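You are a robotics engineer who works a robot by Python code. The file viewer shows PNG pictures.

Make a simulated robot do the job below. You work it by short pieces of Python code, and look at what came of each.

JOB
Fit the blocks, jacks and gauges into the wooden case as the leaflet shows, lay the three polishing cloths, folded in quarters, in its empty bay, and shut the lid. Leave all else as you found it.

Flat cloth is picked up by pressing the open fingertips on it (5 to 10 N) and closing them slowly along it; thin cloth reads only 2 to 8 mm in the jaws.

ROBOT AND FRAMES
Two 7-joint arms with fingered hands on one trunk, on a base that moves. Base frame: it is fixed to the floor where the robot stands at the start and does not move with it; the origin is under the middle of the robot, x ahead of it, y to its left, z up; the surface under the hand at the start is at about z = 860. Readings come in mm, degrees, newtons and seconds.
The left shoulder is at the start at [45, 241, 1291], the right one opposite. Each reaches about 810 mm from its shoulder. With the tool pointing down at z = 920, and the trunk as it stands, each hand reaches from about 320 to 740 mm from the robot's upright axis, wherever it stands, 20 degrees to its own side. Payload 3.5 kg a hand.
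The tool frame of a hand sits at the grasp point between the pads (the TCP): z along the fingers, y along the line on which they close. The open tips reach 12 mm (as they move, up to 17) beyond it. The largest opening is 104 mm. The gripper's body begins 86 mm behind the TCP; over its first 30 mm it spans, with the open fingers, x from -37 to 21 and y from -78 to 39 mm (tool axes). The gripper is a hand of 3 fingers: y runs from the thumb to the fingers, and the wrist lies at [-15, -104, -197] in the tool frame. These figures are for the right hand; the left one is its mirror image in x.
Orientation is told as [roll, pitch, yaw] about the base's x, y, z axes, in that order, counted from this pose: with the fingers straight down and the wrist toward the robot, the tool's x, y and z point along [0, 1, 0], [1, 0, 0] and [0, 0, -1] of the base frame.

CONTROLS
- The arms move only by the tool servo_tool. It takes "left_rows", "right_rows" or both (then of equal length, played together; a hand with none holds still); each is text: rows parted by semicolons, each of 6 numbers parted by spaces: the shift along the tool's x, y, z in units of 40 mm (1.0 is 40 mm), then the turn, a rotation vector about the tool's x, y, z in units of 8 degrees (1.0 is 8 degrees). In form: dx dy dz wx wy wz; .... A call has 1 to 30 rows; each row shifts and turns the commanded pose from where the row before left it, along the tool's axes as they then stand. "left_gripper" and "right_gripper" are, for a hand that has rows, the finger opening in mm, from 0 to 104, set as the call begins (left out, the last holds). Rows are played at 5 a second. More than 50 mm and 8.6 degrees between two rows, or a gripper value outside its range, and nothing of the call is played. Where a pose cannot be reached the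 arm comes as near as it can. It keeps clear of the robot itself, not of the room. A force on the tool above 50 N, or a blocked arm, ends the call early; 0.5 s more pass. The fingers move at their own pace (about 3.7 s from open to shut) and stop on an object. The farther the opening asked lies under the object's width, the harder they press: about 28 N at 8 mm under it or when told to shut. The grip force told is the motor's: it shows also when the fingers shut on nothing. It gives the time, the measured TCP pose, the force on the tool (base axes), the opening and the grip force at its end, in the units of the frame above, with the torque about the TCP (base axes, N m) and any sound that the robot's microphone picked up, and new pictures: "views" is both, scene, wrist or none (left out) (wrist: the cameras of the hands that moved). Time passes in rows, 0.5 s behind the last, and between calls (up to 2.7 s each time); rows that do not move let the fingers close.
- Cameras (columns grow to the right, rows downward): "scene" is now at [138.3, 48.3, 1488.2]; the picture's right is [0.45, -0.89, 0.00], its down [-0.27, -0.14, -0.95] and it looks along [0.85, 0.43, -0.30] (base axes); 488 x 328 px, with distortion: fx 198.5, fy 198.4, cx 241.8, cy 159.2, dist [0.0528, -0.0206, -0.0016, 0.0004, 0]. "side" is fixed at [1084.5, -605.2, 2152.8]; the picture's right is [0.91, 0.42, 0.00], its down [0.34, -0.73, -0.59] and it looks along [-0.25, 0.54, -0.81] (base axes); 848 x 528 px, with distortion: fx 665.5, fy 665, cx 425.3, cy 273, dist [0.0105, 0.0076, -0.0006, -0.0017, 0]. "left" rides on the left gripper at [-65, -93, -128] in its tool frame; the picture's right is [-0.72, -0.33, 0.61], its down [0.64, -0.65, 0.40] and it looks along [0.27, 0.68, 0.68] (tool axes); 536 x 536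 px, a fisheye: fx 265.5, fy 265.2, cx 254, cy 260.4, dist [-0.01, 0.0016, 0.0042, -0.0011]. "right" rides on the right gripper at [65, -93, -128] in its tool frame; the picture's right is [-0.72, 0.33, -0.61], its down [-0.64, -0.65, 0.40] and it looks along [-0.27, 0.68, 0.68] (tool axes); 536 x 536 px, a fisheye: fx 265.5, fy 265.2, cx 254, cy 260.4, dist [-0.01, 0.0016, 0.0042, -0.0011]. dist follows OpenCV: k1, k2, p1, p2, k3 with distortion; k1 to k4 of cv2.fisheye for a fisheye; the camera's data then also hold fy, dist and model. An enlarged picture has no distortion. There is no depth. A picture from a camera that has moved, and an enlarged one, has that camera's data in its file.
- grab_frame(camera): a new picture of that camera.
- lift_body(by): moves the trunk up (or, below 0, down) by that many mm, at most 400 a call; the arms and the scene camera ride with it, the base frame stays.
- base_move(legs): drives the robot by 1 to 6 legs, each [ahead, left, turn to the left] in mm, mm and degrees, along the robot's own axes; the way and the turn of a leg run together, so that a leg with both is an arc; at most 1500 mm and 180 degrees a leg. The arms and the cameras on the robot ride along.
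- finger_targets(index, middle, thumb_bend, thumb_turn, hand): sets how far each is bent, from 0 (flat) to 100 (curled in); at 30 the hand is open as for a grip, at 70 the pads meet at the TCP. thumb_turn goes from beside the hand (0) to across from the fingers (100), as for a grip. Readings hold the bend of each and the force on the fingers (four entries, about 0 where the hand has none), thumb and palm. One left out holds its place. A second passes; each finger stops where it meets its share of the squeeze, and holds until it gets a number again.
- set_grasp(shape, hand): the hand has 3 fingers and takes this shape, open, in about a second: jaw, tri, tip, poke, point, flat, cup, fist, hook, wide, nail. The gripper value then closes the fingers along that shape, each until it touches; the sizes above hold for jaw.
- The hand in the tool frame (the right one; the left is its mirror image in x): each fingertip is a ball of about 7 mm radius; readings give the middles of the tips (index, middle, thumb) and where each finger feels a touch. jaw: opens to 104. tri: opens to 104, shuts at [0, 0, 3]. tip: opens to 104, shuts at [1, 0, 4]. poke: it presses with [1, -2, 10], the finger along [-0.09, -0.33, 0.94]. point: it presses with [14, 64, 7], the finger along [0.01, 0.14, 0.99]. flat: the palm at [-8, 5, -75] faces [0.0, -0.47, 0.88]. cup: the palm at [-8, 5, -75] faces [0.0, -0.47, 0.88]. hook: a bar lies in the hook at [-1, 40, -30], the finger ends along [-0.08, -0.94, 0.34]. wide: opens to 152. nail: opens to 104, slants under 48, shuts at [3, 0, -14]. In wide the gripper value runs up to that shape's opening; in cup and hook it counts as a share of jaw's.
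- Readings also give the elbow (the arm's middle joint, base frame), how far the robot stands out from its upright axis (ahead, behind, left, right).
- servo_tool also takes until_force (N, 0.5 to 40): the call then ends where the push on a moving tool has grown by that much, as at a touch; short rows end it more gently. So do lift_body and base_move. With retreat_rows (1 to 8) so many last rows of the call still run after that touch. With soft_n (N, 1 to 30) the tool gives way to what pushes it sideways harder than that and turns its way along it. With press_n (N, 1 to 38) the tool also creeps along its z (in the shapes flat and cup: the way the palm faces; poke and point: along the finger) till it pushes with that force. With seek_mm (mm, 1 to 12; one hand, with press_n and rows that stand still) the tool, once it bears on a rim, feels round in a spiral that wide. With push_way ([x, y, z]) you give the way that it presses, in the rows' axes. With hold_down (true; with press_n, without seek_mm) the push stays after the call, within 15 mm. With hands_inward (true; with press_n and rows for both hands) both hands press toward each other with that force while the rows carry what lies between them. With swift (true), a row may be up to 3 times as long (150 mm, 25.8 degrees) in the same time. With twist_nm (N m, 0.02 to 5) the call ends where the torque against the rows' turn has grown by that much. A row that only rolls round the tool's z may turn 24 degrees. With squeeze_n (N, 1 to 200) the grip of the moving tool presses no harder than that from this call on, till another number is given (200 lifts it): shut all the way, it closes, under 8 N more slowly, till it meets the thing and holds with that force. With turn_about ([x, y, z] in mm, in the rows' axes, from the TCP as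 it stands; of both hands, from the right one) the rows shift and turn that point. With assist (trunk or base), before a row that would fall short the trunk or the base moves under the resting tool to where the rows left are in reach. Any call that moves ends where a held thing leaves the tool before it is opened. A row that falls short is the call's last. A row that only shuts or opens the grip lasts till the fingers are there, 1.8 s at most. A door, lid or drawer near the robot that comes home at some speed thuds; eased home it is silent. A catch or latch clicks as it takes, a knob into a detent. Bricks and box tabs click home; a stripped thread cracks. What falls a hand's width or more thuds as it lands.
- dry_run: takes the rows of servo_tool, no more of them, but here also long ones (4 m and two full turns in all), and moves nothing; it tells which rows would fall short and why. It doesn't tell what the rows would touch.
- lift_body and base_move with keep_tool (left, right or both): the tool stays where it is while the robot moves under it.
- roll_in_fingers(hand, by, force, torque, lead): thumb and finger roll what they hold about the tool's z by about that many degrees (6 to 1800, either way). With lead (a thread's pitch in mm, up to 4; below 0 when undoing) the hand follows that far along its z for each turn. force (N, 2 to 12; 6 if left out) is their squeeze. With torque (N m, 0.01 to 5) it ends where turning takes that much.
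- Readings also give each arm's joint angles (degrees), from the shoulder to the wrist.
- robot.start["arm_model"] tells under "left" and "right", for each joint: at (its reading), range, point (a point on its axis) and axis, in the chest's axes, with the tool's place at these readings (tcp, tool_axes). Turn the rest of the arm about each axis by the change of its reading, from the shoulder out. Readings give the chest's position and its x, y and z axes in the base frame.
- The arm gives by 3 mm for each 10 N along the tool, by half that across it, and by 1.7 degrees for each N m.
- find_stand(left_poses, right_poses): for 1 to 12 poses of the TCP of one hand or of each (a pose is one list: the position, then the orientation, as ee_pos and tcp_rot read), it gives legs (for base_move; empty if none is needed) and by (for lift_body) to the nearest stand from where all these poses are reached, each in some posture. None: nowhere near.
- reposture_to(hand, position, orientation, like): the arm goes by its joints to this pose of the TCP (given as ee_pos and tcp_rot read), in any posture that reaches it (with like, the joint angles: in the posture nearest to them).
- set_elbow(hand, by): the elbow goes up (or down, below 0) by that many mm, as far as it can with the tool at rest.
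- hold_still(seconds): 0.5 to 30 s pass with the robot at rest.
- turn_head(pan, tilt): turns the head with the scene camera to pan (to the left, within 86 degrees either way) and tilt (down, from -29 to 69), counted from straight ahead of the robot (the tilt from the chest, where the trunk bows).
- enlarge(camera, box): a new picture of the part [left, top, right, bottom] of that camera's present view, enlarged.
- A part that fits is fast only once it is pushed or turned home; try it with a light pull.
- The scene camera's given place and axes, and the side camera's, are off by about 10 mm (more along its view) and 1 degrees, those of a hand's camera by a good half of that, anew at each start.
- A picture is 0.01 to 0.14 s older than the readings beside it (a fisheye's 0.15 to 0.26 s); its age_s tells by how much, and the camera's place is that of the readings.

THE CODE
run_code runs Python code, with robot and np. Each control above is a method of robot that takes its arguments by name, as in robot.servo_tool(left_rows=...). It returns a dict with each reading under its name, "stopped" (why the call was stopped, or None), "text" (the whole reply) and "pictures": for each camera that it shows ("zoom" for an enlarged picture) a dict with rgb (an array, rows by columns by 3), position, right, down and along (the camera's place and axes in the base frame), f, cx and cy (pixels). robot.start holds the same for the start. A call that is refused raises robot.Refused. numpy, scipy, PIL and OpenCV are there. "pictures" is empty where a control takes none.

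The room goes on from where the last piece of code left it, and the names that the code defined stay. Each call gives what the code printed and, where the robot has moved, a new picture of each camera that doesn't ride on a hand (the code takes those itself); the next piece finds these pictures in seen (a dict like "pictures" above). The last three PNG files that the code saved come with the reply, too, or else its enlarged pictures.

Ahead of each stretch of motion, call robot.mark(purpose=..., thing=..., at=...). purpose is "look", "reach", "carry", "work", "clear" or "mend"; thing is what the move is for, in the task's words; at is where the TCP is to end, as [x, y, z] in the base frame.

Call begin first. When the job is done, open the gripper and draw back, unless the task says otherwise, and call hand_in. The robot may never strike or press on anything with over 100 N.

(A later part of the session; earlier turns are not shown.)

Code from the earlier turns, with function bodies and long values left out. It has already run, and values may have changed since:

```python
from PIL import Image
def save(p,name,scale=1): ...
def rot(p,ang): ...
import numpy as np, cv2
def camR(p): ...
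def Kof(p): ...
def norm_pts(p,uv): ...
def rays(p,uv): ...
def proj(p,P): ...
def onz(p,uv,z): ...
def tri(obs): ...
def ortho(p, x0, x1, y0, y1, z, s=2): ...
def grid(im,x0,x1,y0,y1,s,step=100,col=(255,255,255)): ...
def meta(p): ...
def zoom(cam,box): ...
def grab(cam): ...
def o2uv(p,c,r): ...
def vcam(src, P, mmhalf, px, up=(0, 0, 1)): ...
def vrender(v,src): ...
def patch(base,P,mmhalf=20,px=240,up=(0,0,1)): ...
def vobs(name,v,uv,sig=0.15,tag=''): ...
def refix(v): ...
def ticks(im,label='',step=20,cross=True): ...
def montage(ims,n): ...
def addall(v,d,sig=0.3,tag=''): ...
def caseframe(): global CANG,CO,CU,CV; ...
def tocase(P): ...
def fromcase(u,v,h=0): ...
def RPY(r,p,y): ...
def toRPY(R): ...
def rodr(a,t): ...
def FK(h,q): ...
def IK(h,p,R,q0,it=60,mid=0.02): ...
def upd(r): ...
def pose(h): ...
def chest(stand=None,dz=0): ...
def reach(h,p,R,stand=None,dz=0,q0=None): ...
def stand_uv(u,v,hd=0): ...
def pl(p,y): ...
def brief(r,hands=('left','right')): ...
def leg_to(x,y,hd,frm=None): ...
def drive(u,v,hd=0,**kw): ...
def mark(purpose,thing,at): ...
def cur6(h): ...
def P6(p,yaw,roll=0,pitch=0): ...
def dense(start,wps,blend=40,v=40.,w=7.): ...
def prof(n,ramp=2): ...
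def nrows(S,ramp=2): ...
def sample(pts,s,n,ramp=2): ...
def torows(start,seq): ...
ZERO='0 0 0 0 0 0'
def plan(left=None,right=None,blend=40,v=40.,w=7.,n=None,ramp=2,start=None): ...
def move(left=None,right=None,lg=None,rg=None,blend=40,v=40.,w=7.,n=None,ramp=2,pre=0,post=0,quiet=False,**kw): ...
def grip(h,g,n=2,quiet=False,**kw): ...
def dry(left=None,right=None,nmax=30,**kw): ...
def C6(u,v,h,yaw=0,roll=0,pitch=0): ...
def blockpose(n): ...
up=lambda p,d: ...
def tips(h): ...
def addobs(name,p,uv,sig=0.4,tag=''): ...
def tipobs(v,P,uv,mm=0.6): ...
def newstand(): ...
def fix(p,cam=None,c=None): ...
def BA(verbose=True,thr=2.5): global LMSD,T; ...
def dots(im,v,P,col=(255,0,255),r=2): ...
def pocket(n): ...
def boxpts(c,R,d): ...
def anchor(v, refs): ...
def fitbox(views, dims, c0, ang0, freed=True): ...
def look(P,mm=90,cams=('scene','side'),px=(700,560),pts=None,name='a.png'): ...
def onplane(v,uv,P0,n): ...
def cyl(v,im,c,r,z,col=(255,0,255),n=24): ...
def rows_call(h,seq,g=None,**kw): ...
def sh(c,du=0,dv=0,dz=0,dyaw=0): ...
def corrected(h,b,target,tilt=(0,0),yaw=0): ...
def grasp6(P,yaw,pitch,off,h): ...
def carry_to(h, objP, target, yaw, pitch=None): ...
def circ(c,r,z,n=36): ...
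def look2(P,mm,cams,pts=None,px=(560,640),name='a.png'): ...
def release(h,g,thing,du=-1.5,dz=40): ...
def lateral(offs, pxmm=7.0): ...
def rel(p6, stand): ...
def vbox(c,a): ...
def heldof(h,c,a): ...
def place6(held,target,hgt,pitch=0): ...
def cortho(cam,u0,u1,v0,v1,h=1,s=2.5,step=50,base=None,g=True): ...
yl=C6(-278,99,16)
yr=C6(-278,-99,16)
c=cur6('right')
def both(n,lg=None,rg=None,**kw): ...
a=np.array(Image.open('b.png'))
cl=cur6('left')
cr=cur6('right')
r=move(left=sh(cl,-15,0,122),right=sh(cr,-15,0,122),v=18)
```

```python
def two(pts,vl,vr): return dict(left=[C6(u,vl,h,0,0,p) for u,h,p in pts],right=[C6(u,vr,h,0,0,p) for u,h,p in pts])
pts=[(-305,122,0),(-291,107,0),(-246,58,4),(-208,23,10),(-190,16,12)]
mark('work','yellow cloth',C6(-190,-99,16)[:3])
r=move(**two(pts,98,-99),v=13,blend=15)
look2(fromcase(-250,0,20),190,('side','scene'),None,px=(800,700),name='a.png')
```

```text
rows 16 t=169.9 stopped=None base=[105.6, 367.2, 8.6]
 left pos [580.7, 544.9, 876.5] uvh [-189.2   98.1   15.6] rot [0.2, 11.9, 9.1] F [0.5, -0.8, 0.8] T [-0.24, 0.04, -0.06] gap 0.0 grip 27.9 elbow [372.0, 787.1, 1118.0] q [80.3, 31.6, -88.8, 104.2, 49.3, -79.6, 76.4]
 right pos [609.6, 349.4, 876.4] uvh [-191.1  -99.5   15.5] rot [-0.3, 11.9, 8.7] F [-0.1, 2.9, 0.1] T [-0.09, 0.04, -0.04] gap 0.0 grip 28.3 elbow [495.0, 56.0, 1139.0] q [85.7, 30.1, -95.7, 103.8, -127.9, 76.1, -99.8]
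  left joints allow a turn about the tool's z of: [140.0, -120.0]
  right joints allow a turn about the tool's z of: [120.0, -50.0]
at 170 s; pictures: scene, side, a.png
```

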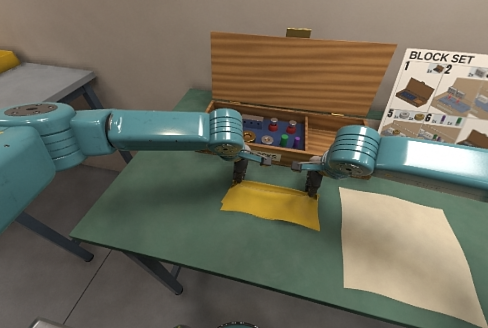

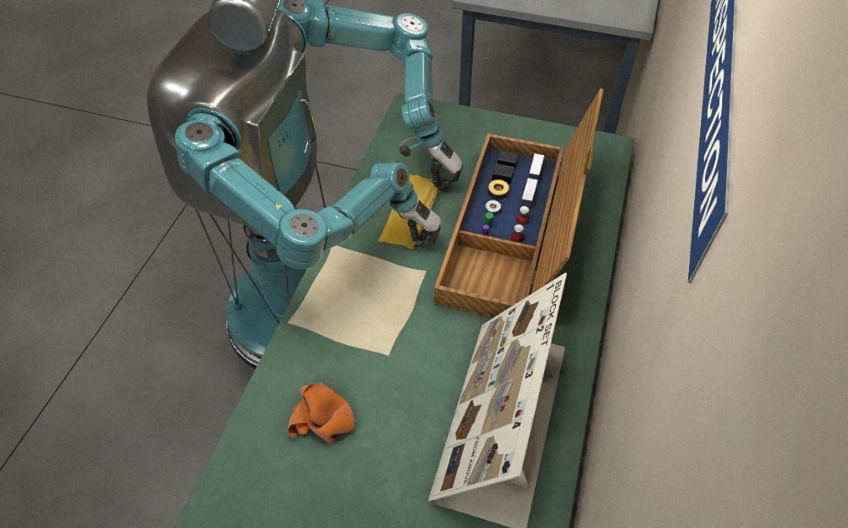

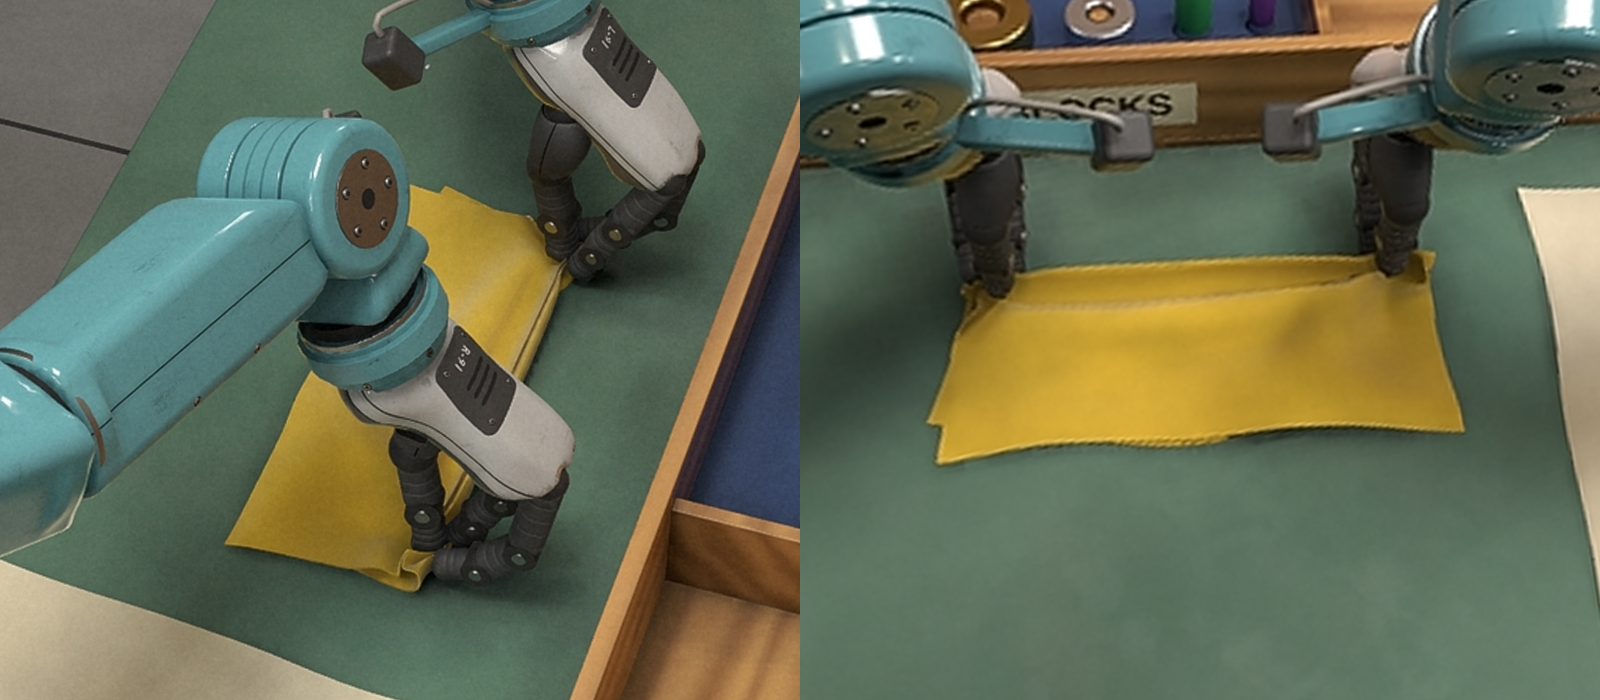

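```python
cl=cur6('left');cr=cur6('right')
mark('clear','yellow cloth',up(cr,70)[:3])
r=move(left=[sh(cl,4,0,8),C6(-200,130,80,0,0,5)],right=[sh(cr,4,0,8),C6(-200,-110,80,10,0,5)],lg=40,rg=46,pre=4,v=22,blend=10)
look2(fromcase(-250,0,10),170,('side','scene'),None,px=(800,700),name='a.png')
look2(fromcase(-250,0,10),170,('left','right'),None,px=(700,600),name='b.png')
```

```text
rows 10 t=173.3 stopped=None base=[105.6, 367.2, 8.6]
 left pos [564.8, 575.3, 941.0] uvh [-200.2  130.6   80.1] rot [0.0, 4.9, 9.1] F [0.7, 0.3, -0.7] T [-0.06, 0.04, -0.04] gap 39.8 grip 0.0 elbow [349.0, 826.0, 1148.0] q [85.9, 40.8, -86.4, 118.6, 48.8, -84.0, 79.3]
 right pos [603.6, 336.9, 941.0] uvh [-199.  -110.9   80.1] rot [0.1, 5.2, 18.9] F [0.1, 1.3, 0.1] T [-0.19, 0.02, -0.06] gap 46.5 grip 0.1 elbow [486.0, 19.0, 1170.0] q [91.9, 37.8, -93.2, 116.1, -127.4, 75.4, -106.4]
  left joints allow a turn about the tool's z of: [220.0, -110.0]
  right joints allow a turn about the tool's z of: [310.0, -40.0]
at 173 s; pictures: scene, side, a.png, b.png
```

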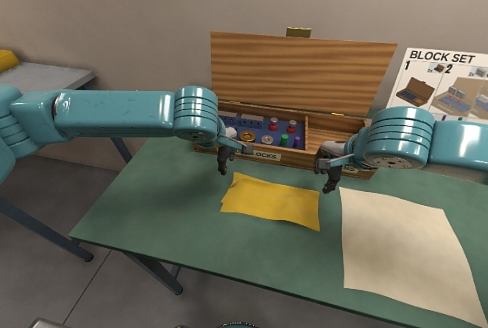

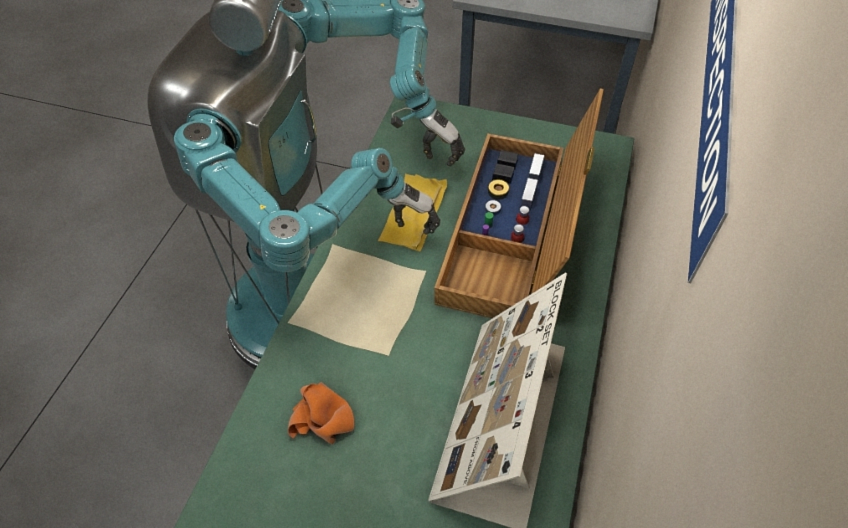

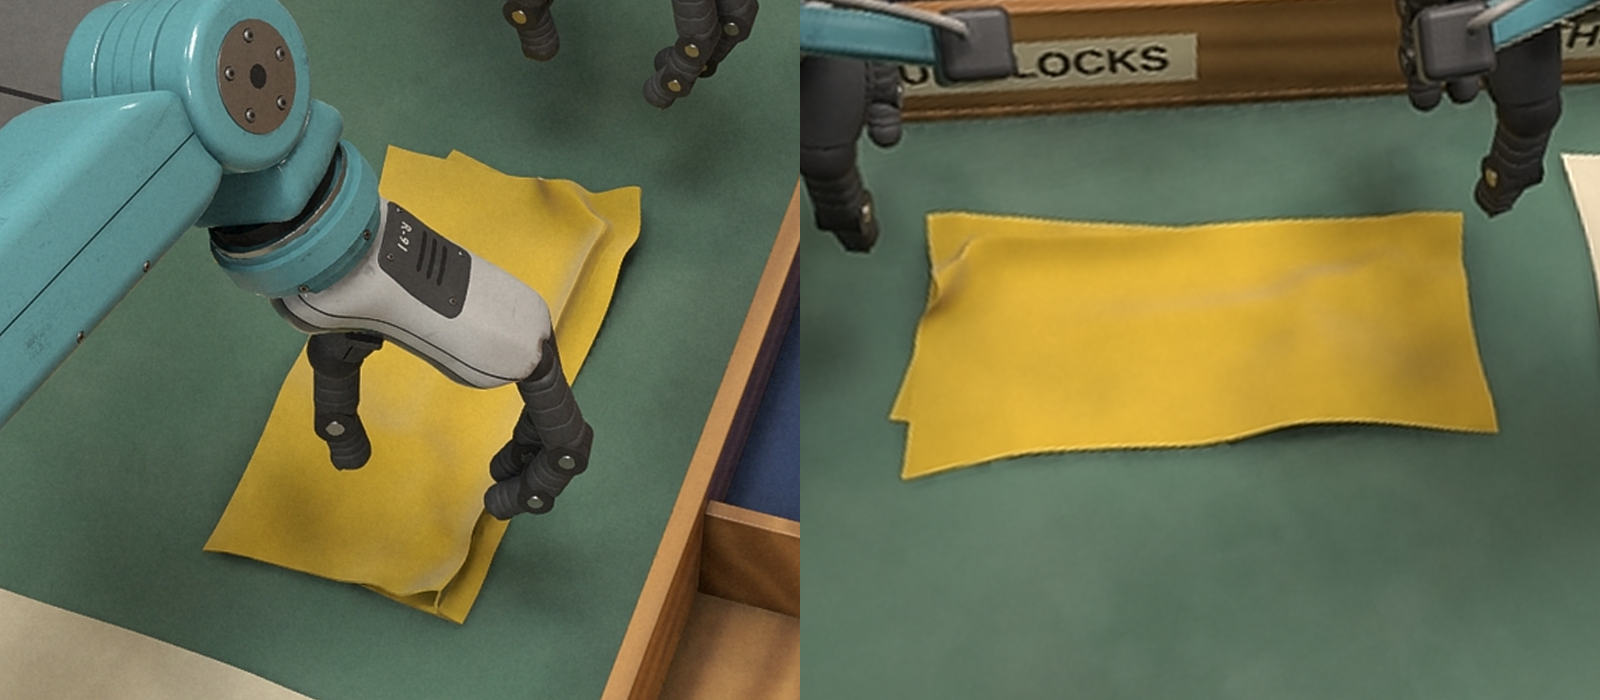

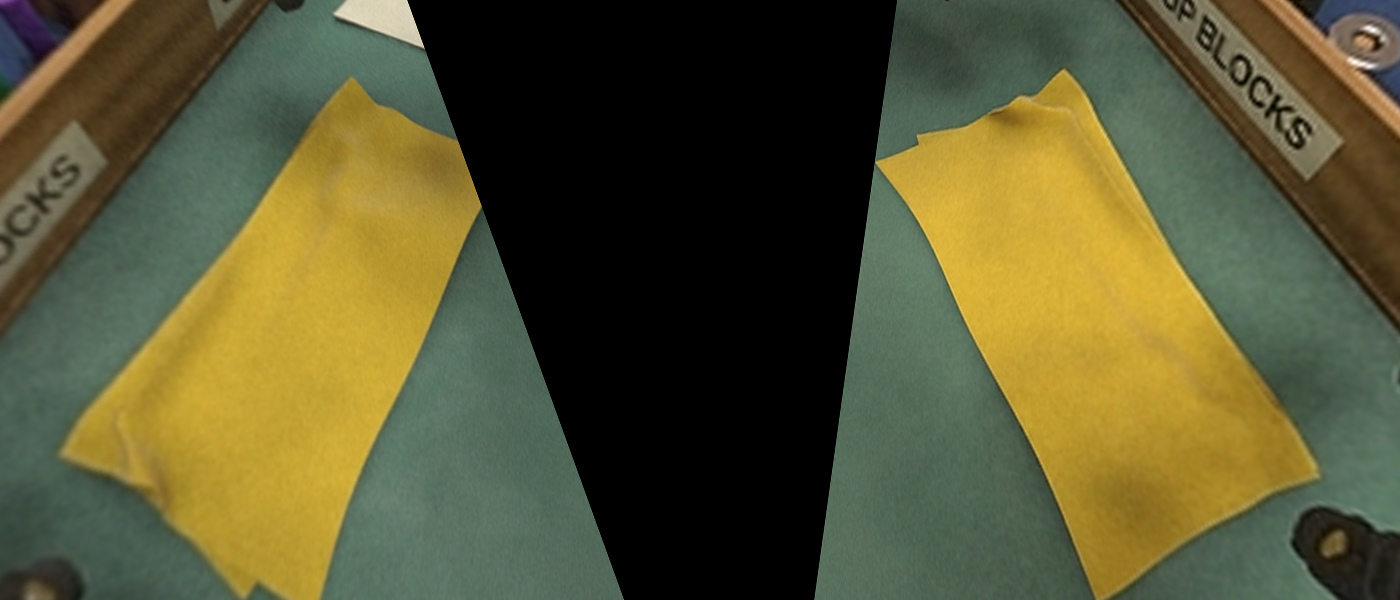

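```python
save(cortho('scene',-340,-130,-170,170,h=3,s=3.5),'a.png')
look2(fromcase(-225,-115,5),70,('side',),None,px=(800,600),name='b.png'); a=np.array(Image.open('b.png'))
look2(fromcase(-225,115,5),70,('side',),None,px=(800,600),name='b.png'); save(np.hstack([a,np.array(Image.open('b.png'))]),'b.png')
```

```text
at 173 s; pictures: a.png, b.png
```

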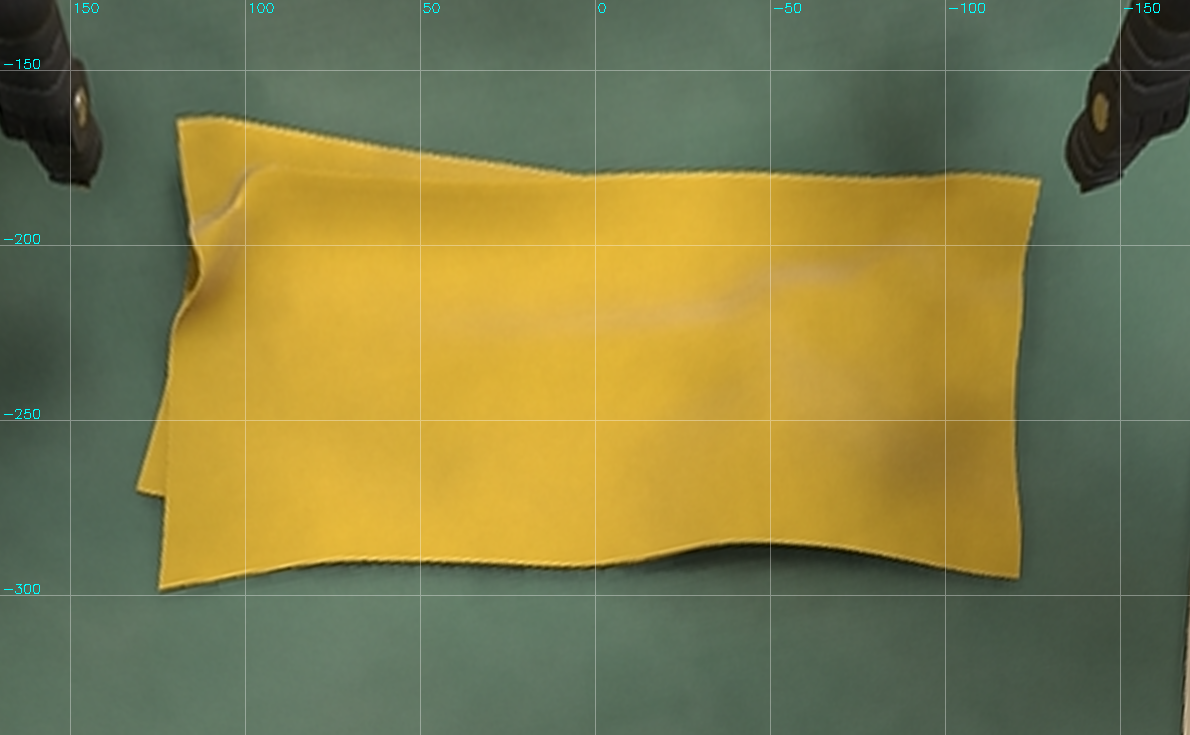

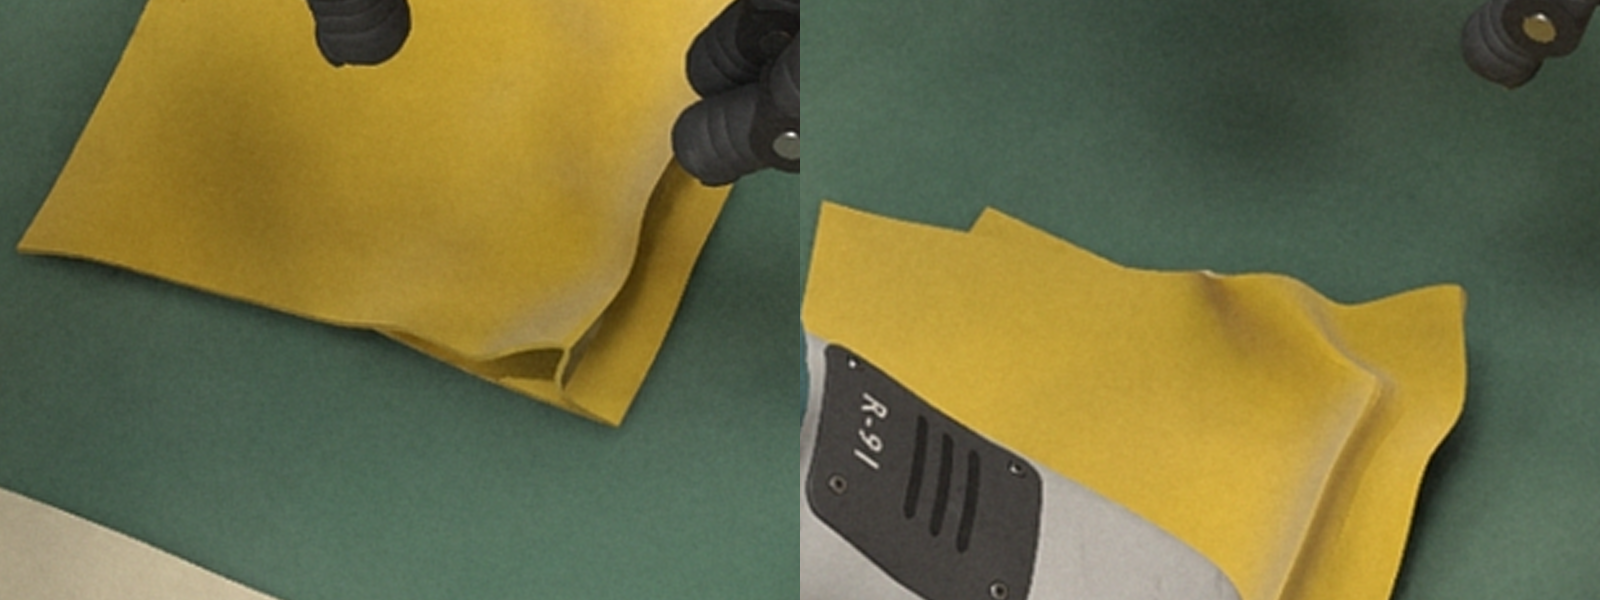

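```python
g2=C6(-237,0,18,90); cr=cur6('right')
r=dry(right=[up(g2,50),g2,up(g2,130),C6(-130,-172,140,0),C6(-40,-172,90,0),C6(38,-172,22,0,0,-5)],left=[C6(-250,215,100,0)]*6,nmax=29)
assert 'every row' in r['text']
mark('reach','yellow cloth',g2[:3])
r=move(right=[up(g2,50),g2],left=[C6(-250,215,100,0)],rg=34,blend=30,v=38)
r=grip('right',34,n=4,press_n=8)
r=grip('right',0,n=8,press_n=8)
look2(fromcase(-237,0,10),160,('side','left'),None,px=(700,600),name='a.png')
```

```text
left waypoints at rows [23, 23, 23, 23, 23, 23]
right waypoints at rows [8, 10, 13, 23, 26, 30]
right hand would fall short: row 7, 8, 9, 10, 11, 12, 13, 14, 15, 16 (row 7: joint 7 at its end (1 is at the shoulder); short by 17.0 mm and 12.0 degrees; another posture of the arm reaches the last pose; with assist the robot looks for a place from which the rows are in reach)
left fingertips at the last pose, as now bent (base frame): [[530.0, 650.0, 957.0], [528.0, 667.0, 957.0], [475.0, 648.0, 958.0]]
right fingertips at the last pose, as now bent (base frame): [[876.0, 326.0, 882.0], [879.0, 309.0, 882.0], [817.0, 310.0, 877.0]]
Traceback (most recent call last):
  File "code70", line 4, in <module>
    assert 'every row' in r['text']
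           ^^^^^^^^^^^^^^^^^^^^^^^^
AssertionError
at 173 s; pictures: scene, side
```

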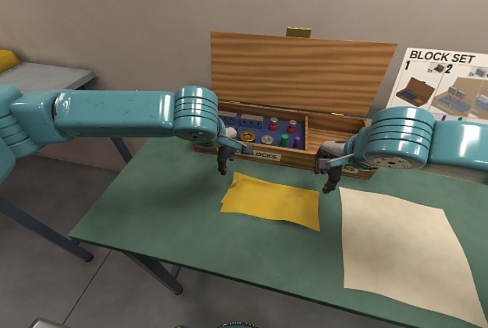

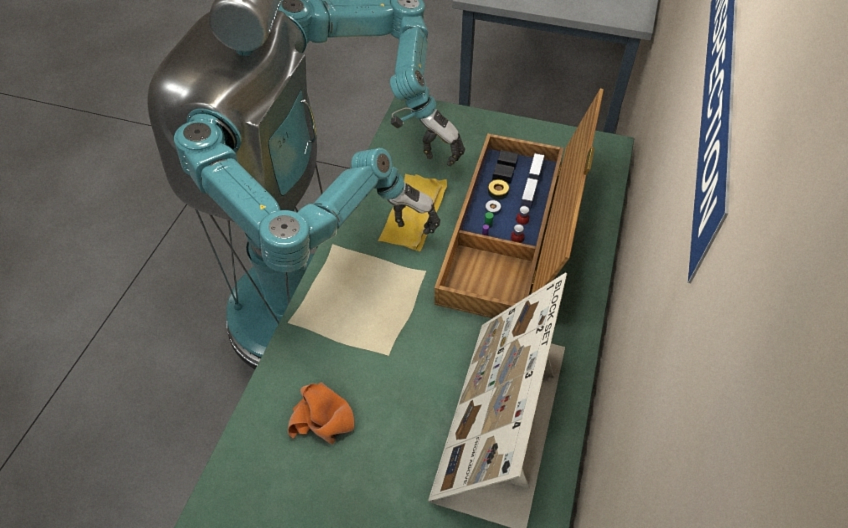

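```python
g2=C6(-237,-1,18,-90); s6=stand_uv(-680,-294)
rw=C6(-265,-215,100,0)
r=dry(left=[up(g2,50),g2,up(g2,125),rel(C6(-190,-172,140,0),s6),rel(C6(-40,-172,90,0),s6),rel(C6(38,-172,22,0,0,-5),s6)],right=[rw]*6,nmax=29)
assert 'every row' in r['text']
mark('reach','yellow cloth',g2[:3])
r=move(left=[up(g2,45),g2],right=[rw],lg=34,blend=30,v=38)
r=grip('left',34,n=4,press_n=8)
mark('work','yellow cloth',g2[:3])
r=grip('left',0,n=8,press_n=8)
look2(fromcase(-237,0,10),160,('side','right'),None,px=(700,600),name='a.png')
```

```text
left waypoints at rows [9, 10, 13, 22, 26, 30]
right waypoints at rows [23, 23, 23, 23, 23, 23]
every row is in reach
left fingertips at the last pose, as now bent (base frame): [[825.0, 594.0, 881.0], [823.0, 610.0, 881.0], [770.0, 591.0, 877.0]]
right fingertips at the last pose, as now bent (base frame): [[584.0, 235.0, 957.0], [586.0, 218.0, 957.0], [524.0, 220.0, 958.0]]
rows 16 t=177.0 stopped=None base=[105.6, 367.2, 8.6]
 left pos [549.0, 439.7, 878.6] uvh [-236.9   -0.9   17.7] rot [-0.2, 0.0, -81.2] F [0.2, -0.4, 0.3] T [0.08, 0.0, 0.0] gap 33.8 grip 0.1 elbow [384.0, 768.0, 1114.0] q [80.2, 27.4, -89.6, 94.6, 91.1, -50.2, -28.9]
 right pos [554.4, 223.8, 960.7] uvh [-265.2 -215.    99.8] rot [0.1, 0.2, 9.2] F [0.1, 0.7, 0.3] T [-0.1, 0.05, -0.04] gap 46.5 grip 0.0 elbow [413.0, -84.0, 1178.0] q [91.2, 61.9, -92.8, 140.0, -134.9, 80.3, -97.7]
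  left joints allow a turn about the tool's z of: [140.0, -180.0]
  right joints allow a turn about the tool's z of: [300.0, -50.0]
t=178.3 stopped=None base=[105.6, 367.2, 8.6]
 left pos [549.4, 438.6, 873.0] uvh [-236.7   -2.    12.1] rot [0.0, -0.1, -81.1] F [-1.8, 1.5, 10.5] T [-0.08, -0.04, 0.01] gap 33.2 grip 0.0 elbow [383.0, 767.0, 1110.0] q [79.5, 27.1, -89.6, 94.0, 90.6, -49.6, -29.3]
  left_mean force: [-0.61, 0.71, 4.97]
  right_mean force: [0.02, 0.67, 0.41]
  left joints allow a turn about the tool's z of: [140.0, -190.0]
  tips [[-6.3, 23.2, 4.2], [11.2, 22.7, 4.1], [0.3, -25.8, 3.1]] ff [0.0, 0.1, 0.0, 0.0, 0.0, 0.1]
t=181.7 stopped=None base=[105.6, 367.2, 8.6]
 left pos [549.9, 438.2, 873.9] uvh [-236.2   -2.5   13. ] rot [0.0, -0.3, -81.1] F [0.4, -1.3, 8.8] T [0.0, 0.04, 0.02] gap 0.0 grip 28.0 elbow [383.0, 767.0, 1110.0] q [79.5, 27.1, -89.5, 94.1, 90.7, -49.6, -29.4]
  left_mean force: [0.01, -0.68, 7.72]
  right_mean force: [0.01, 0.57, 0.38]
  left joints allow a turn about the tool's z of: [140.0, -190.0]
  tips [[-6.8, 1.9, 4.6], [9.0, 4.0, 4.2], [1.0, -8.9, 3.8]] ff [0.1, 0.0, 0.0, 0.0, 0.1, 0.1]
at 182 s; pictures: scene, side, a.png
```

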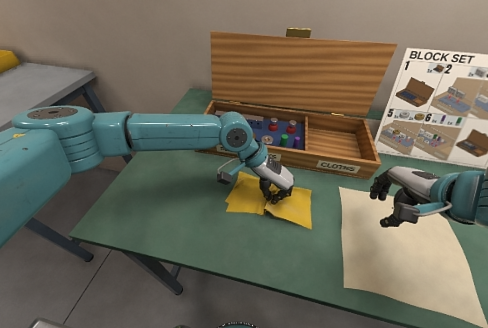

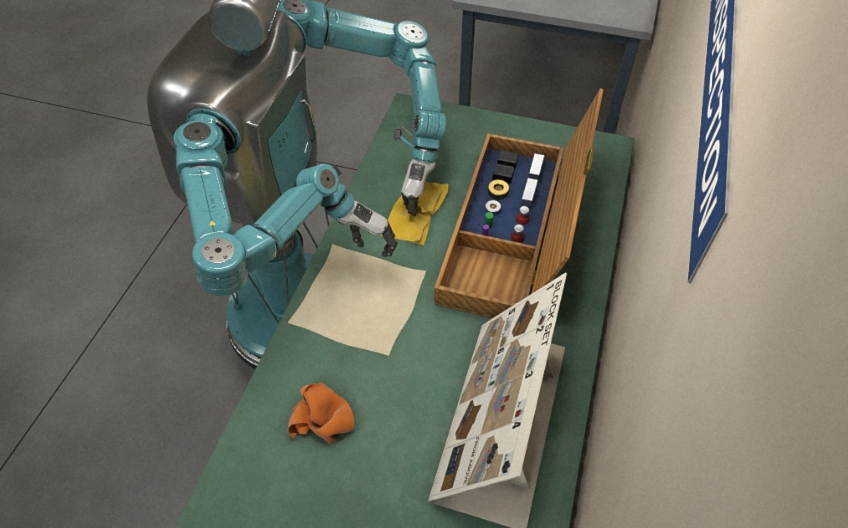

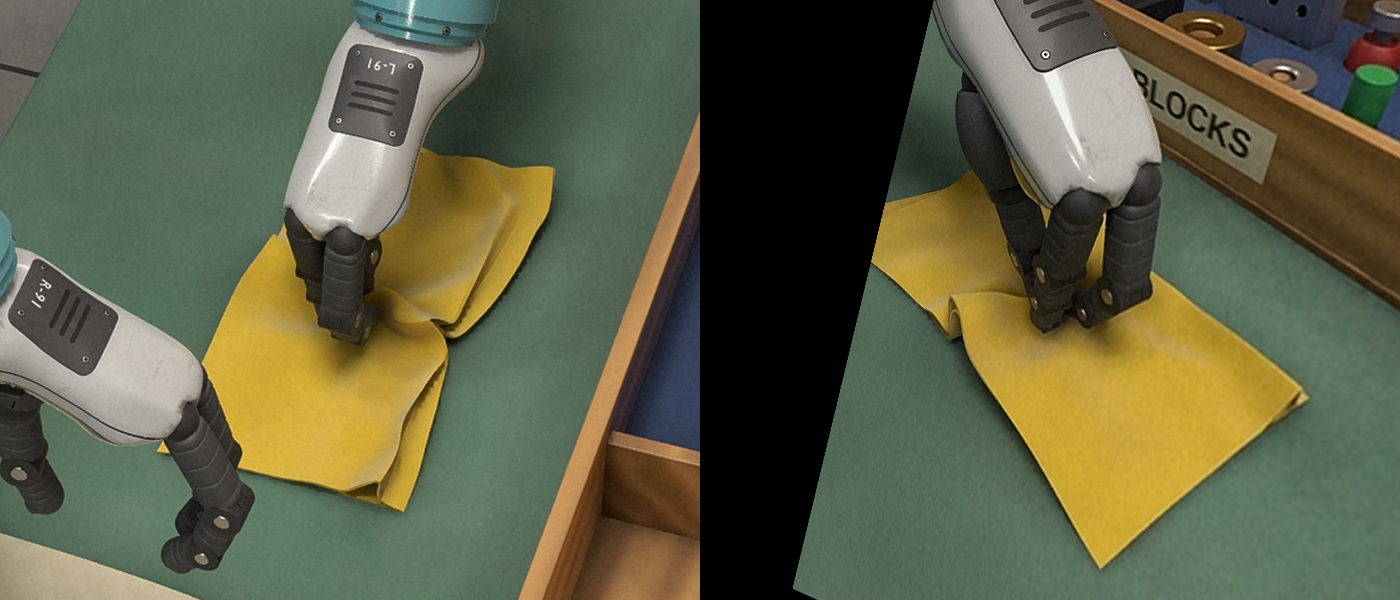

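```python
cl=cur6('left')
mark('work','yellow cloth',up(cl,130)[:3])
r=move(left=up(cl,130),v=18)
look2(fromcase(-237,0,75),120,('side','scene','right'),None,px=(600,640),name='a.png')
```

```text
rows 10 t=184.3 stopped=None base=[105.6, 367.2, 8.6]
 left pos [548.7, 439.4, 999.8] uvh [-237.2   -1.1  138.9] rot [0.0, -0.3, -81.1] F [0.0, 0.5, -0.5] T [-0.11, 0.0, -0.01] gap 0.0 grip 27.8 elbow [391.0, 777.0, 1172.0] q [91.7, 28.9, -82.5, 100.1, 99.0, -60.4, -22.2]
  left joints allow a turn about the tool's z of: [140.0, -200.0]
at 185 s; pictures: scene, side, a.png
```

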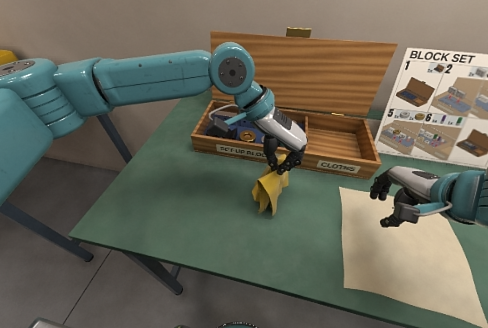

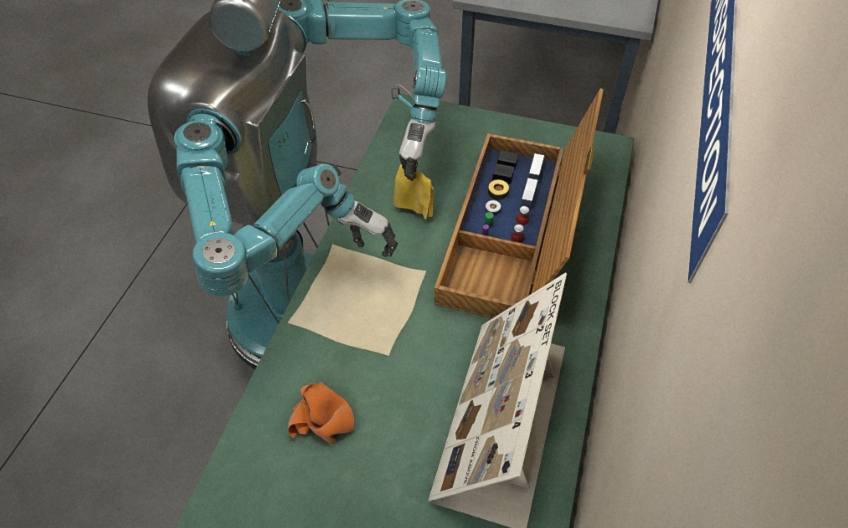

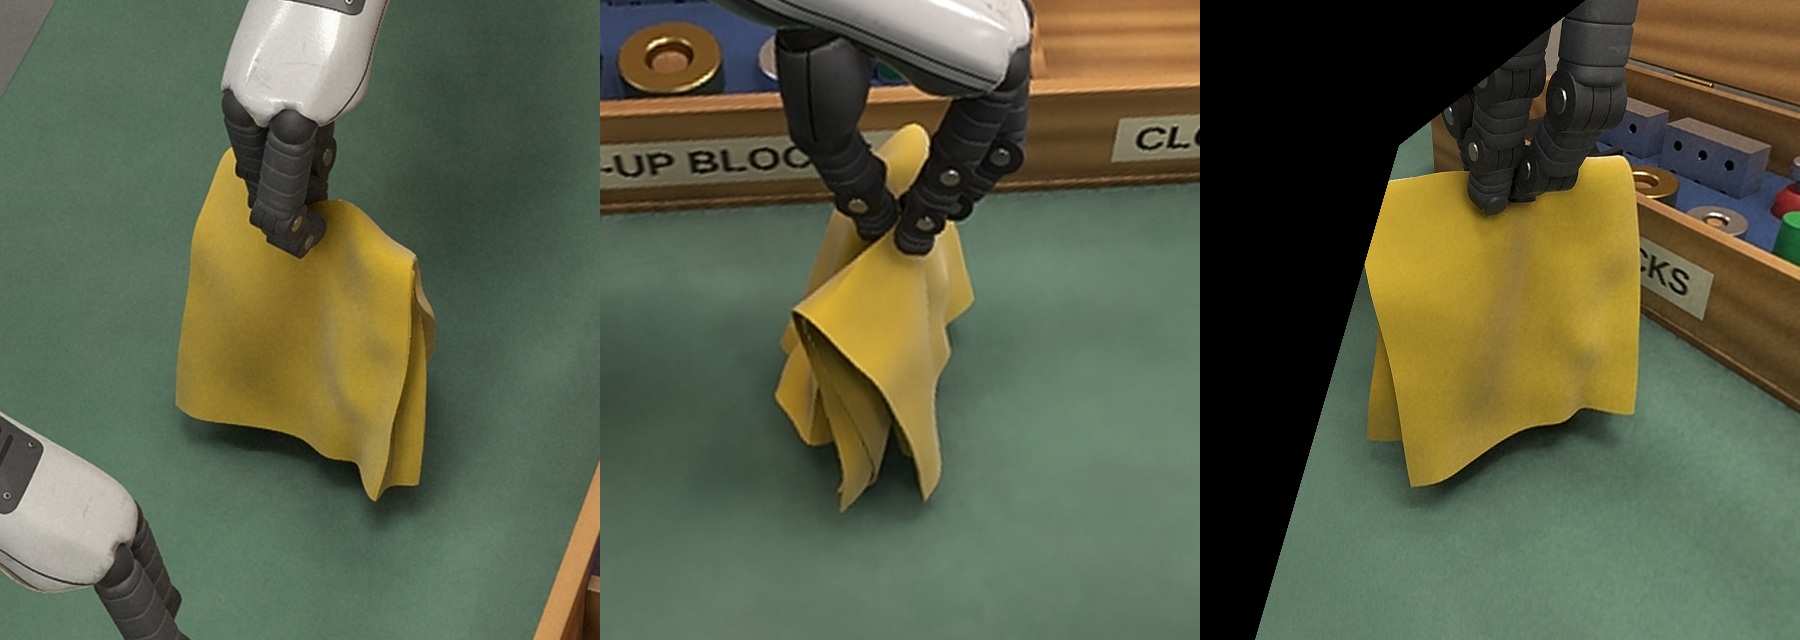

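```python
look2(fromcase(-270,0,70),60,('scene','left','right'),None,px=(600,800),name='a.png')
```

```text
at 186 s; pictures: a.png
```

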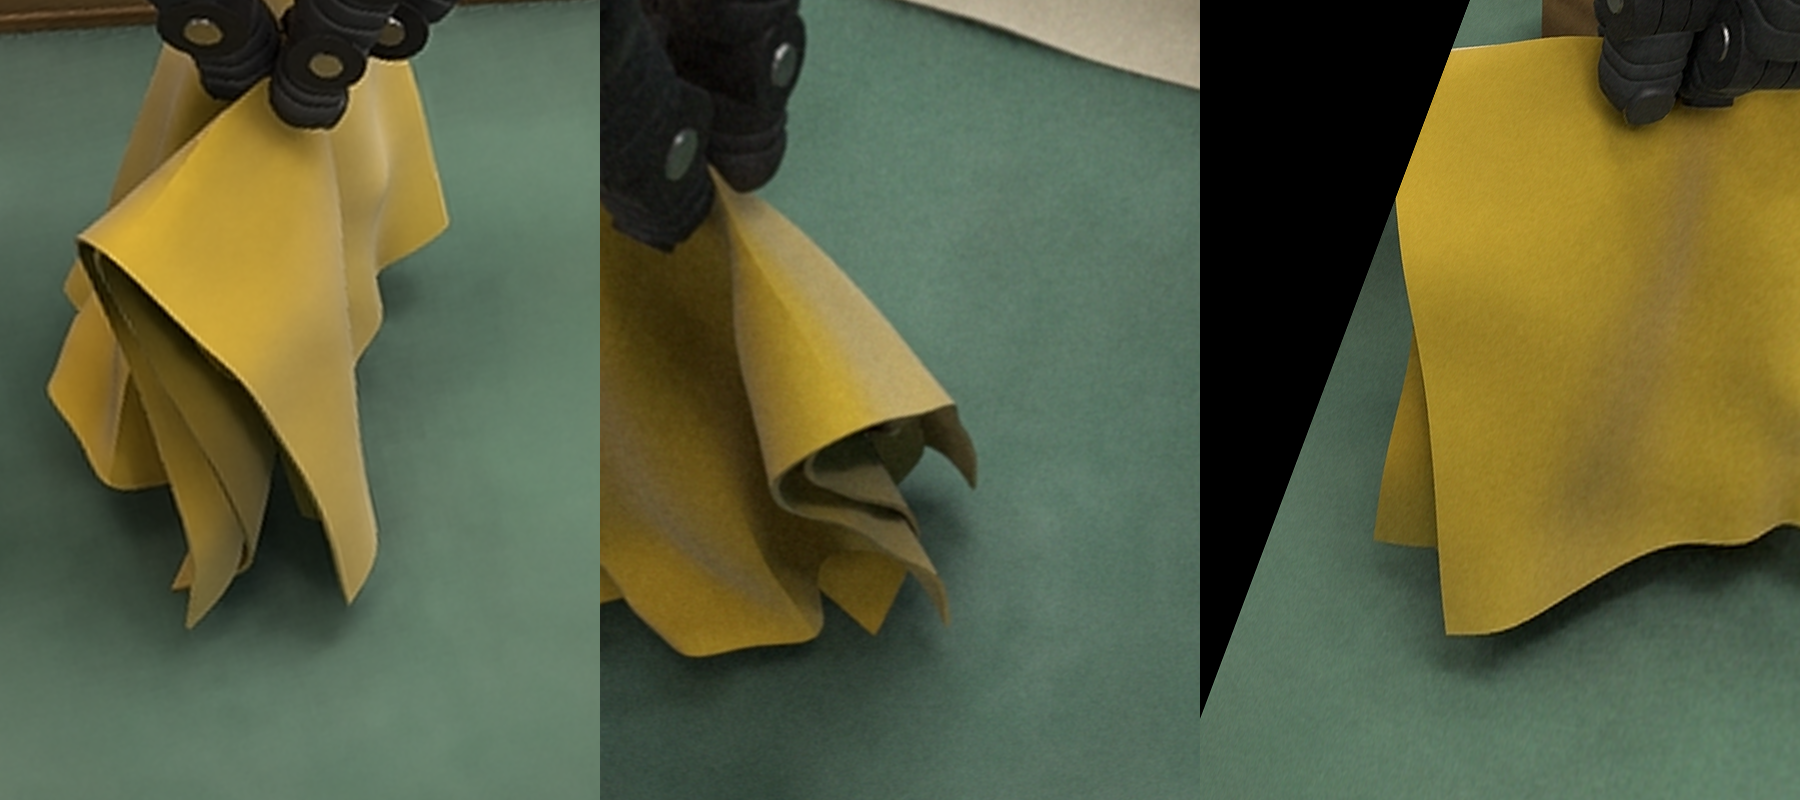

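```python
def bright(name,g=0.55):
    a=np.array(Image.open(name)).astype(float)/255; save((255*a**g).astype(np.uint8),name)
look2(fromcase(-275,-5,55),38,('scene',),None,px=(800,900),name='a.png'); a=np.array(Image.open('a.png'))
look2(fromcase(-285,0,70),38,('left',),None,px=(800,900),name='a.png'); save(np.hstack([a,np.array(Image.open('a.png'))]),'a.png'); bright('a.png')
```

```text
at 186 s; pictures: a.png
```

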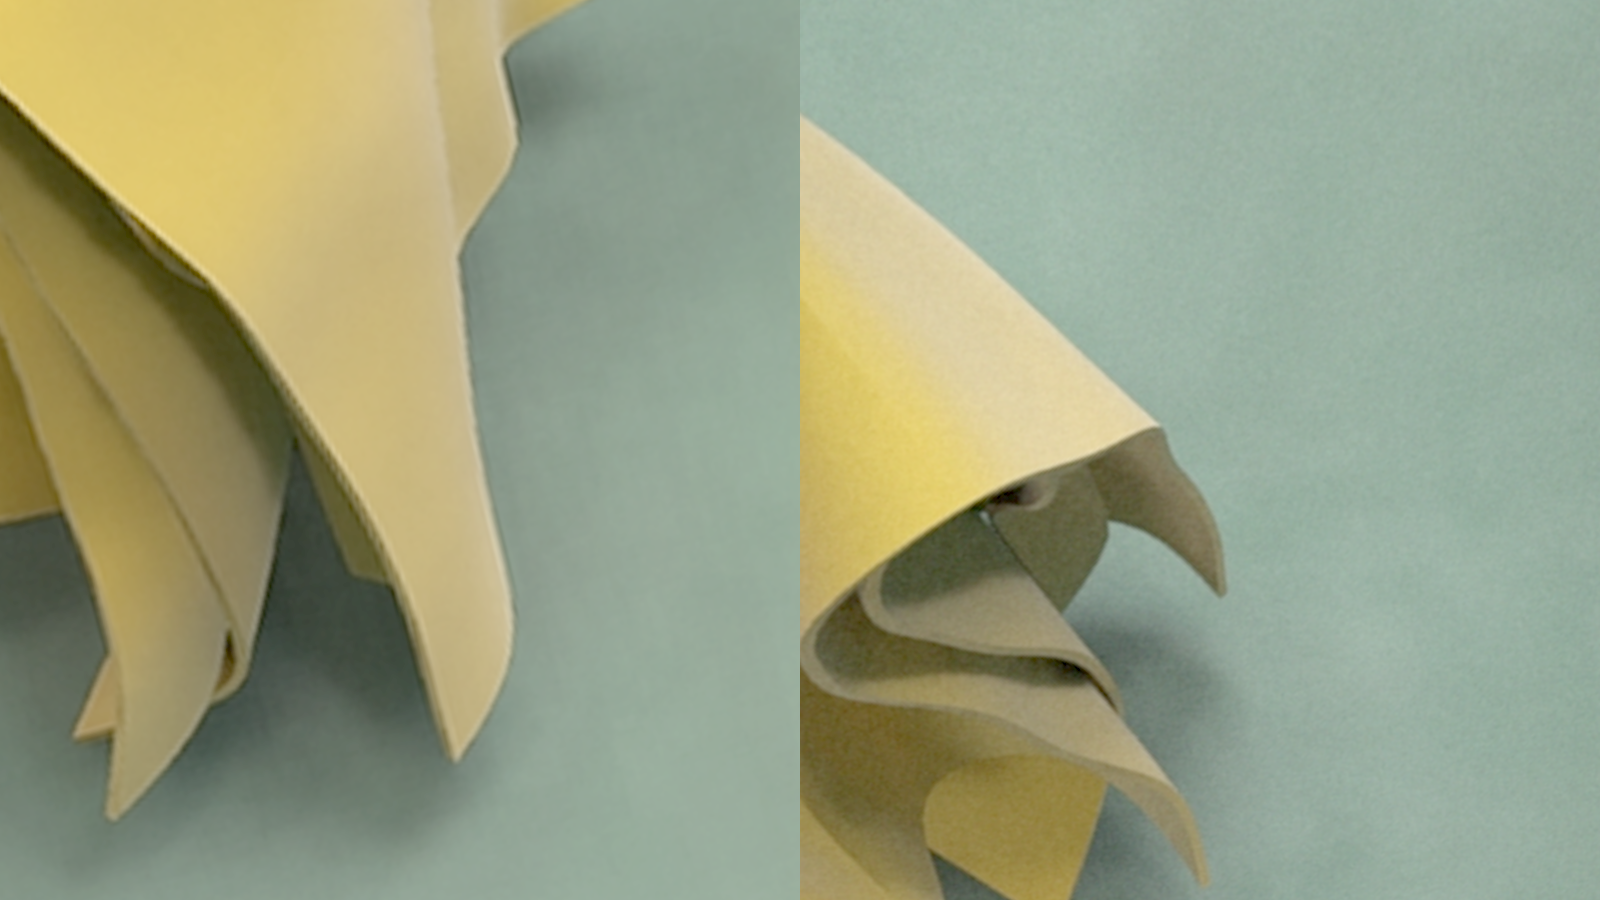

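```python
cl=cur6('left'); mark('mend','yellow cloth',up(cl,30)[:3])
seq=[sh(cl,0,dv,dz) for dv,dz in [(0,15),(5,30),(45,35),(0,30),(-45,35),(40,35),(0,30),(-45,35),(40,35),(10,30),(-10,30),(0,30),(0,30),(0,30)]]
r=rows_call('left',seq,swift=True)
upd(robot.hold_still(seconds=1))
look2(fromcase(-270,0,100),60,('scene','left','right'),None,px=(600,800),name='a.png'); bright('a.png',0.7)
```

```text
t=189.1 stopped=None base=[105.6, 367.2, 8.6]
 left pos [548.5, 438.8, 1029.8] uvh [-237.5   -1.7  168.9] rot [-0.1, -0.1, -81.0] F [0.8, 0.1, -0.9] T [-0.08, 0.09, -0.07] gap 0.0 grip 27.9 elbow [393.0, 775.0, 1187.0] q [94.6, 28.4, -80.6, 99.7, 101.3, -63.3, -20.9]
  left_mean force: [0.3, 0.27, -0.61]
  right_mean force: [-0.11, 0.63, -0.49]
  left joints allow a turn about the tool's z of: [140.0, -190.0]
at 191 s; pictures: scene, side, a.png
```

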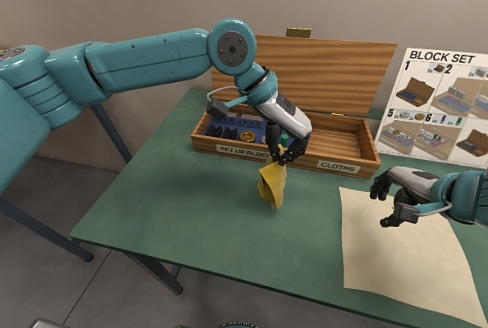

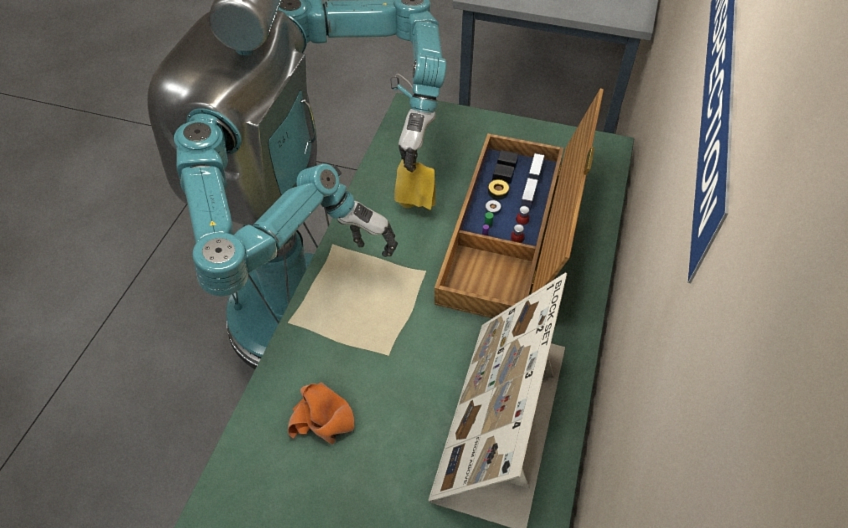

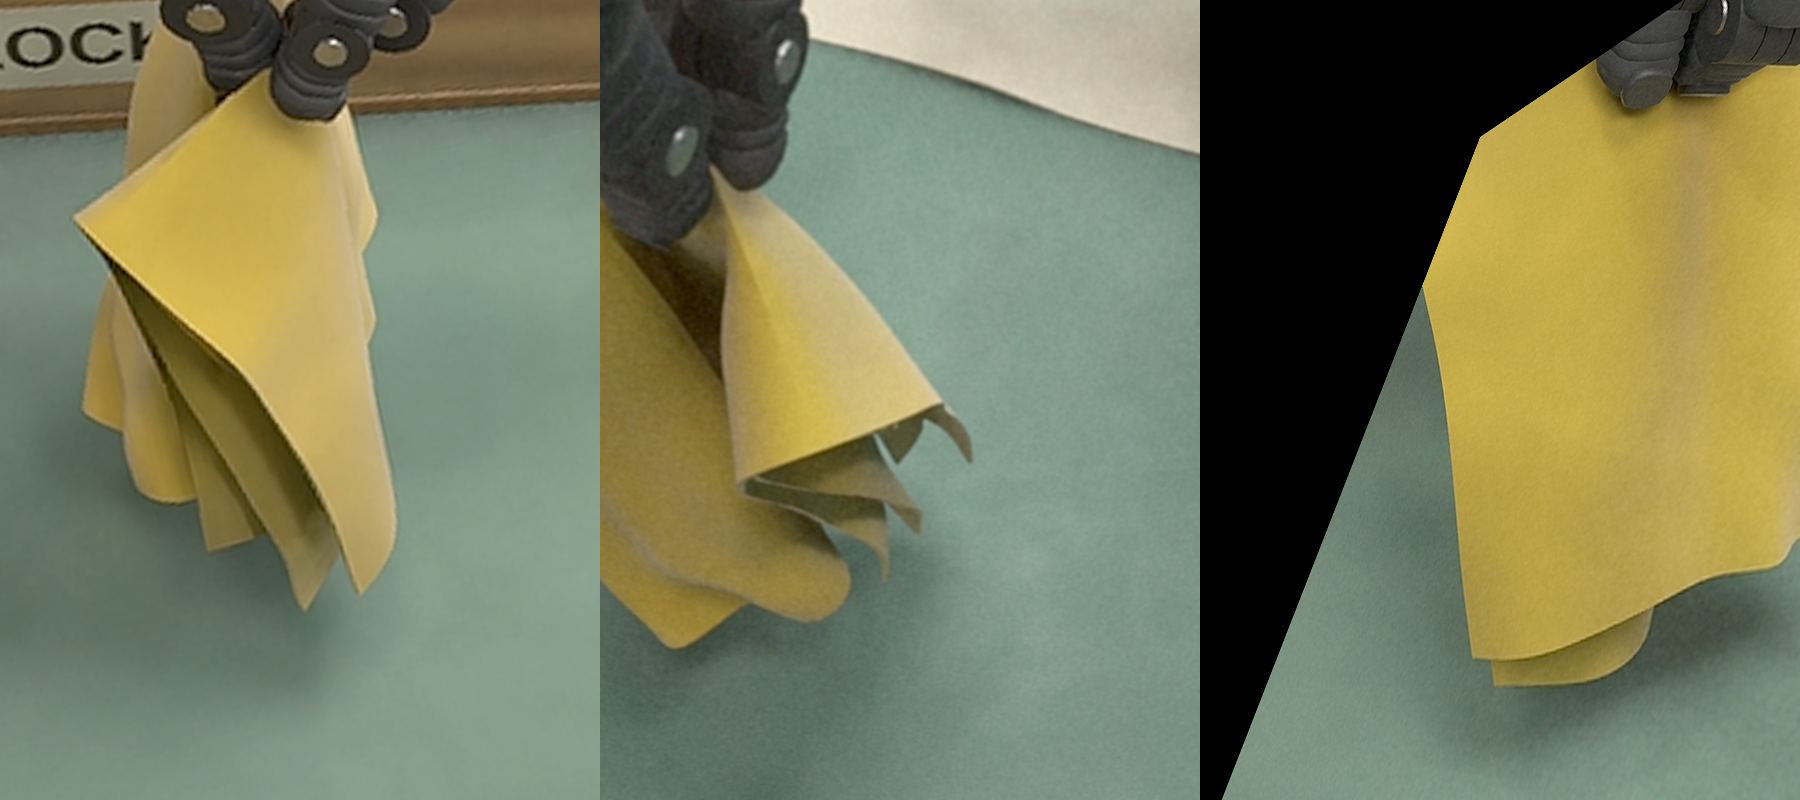

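```python
look2(fromcase(-275,-8,85),36,('scene',),None,px=(800,900),name='a.png'); a=np.array(Image.open('a.png'))
look2(fromcase(-285,-10,85),25,('left',),None,px=(800,900),name='a.png'); save(np.hstack([a,np.array(Image.open('a.png'))]),'a.png'); bright('a.png')
```

```text
at 192 s; pictures: a.png
```

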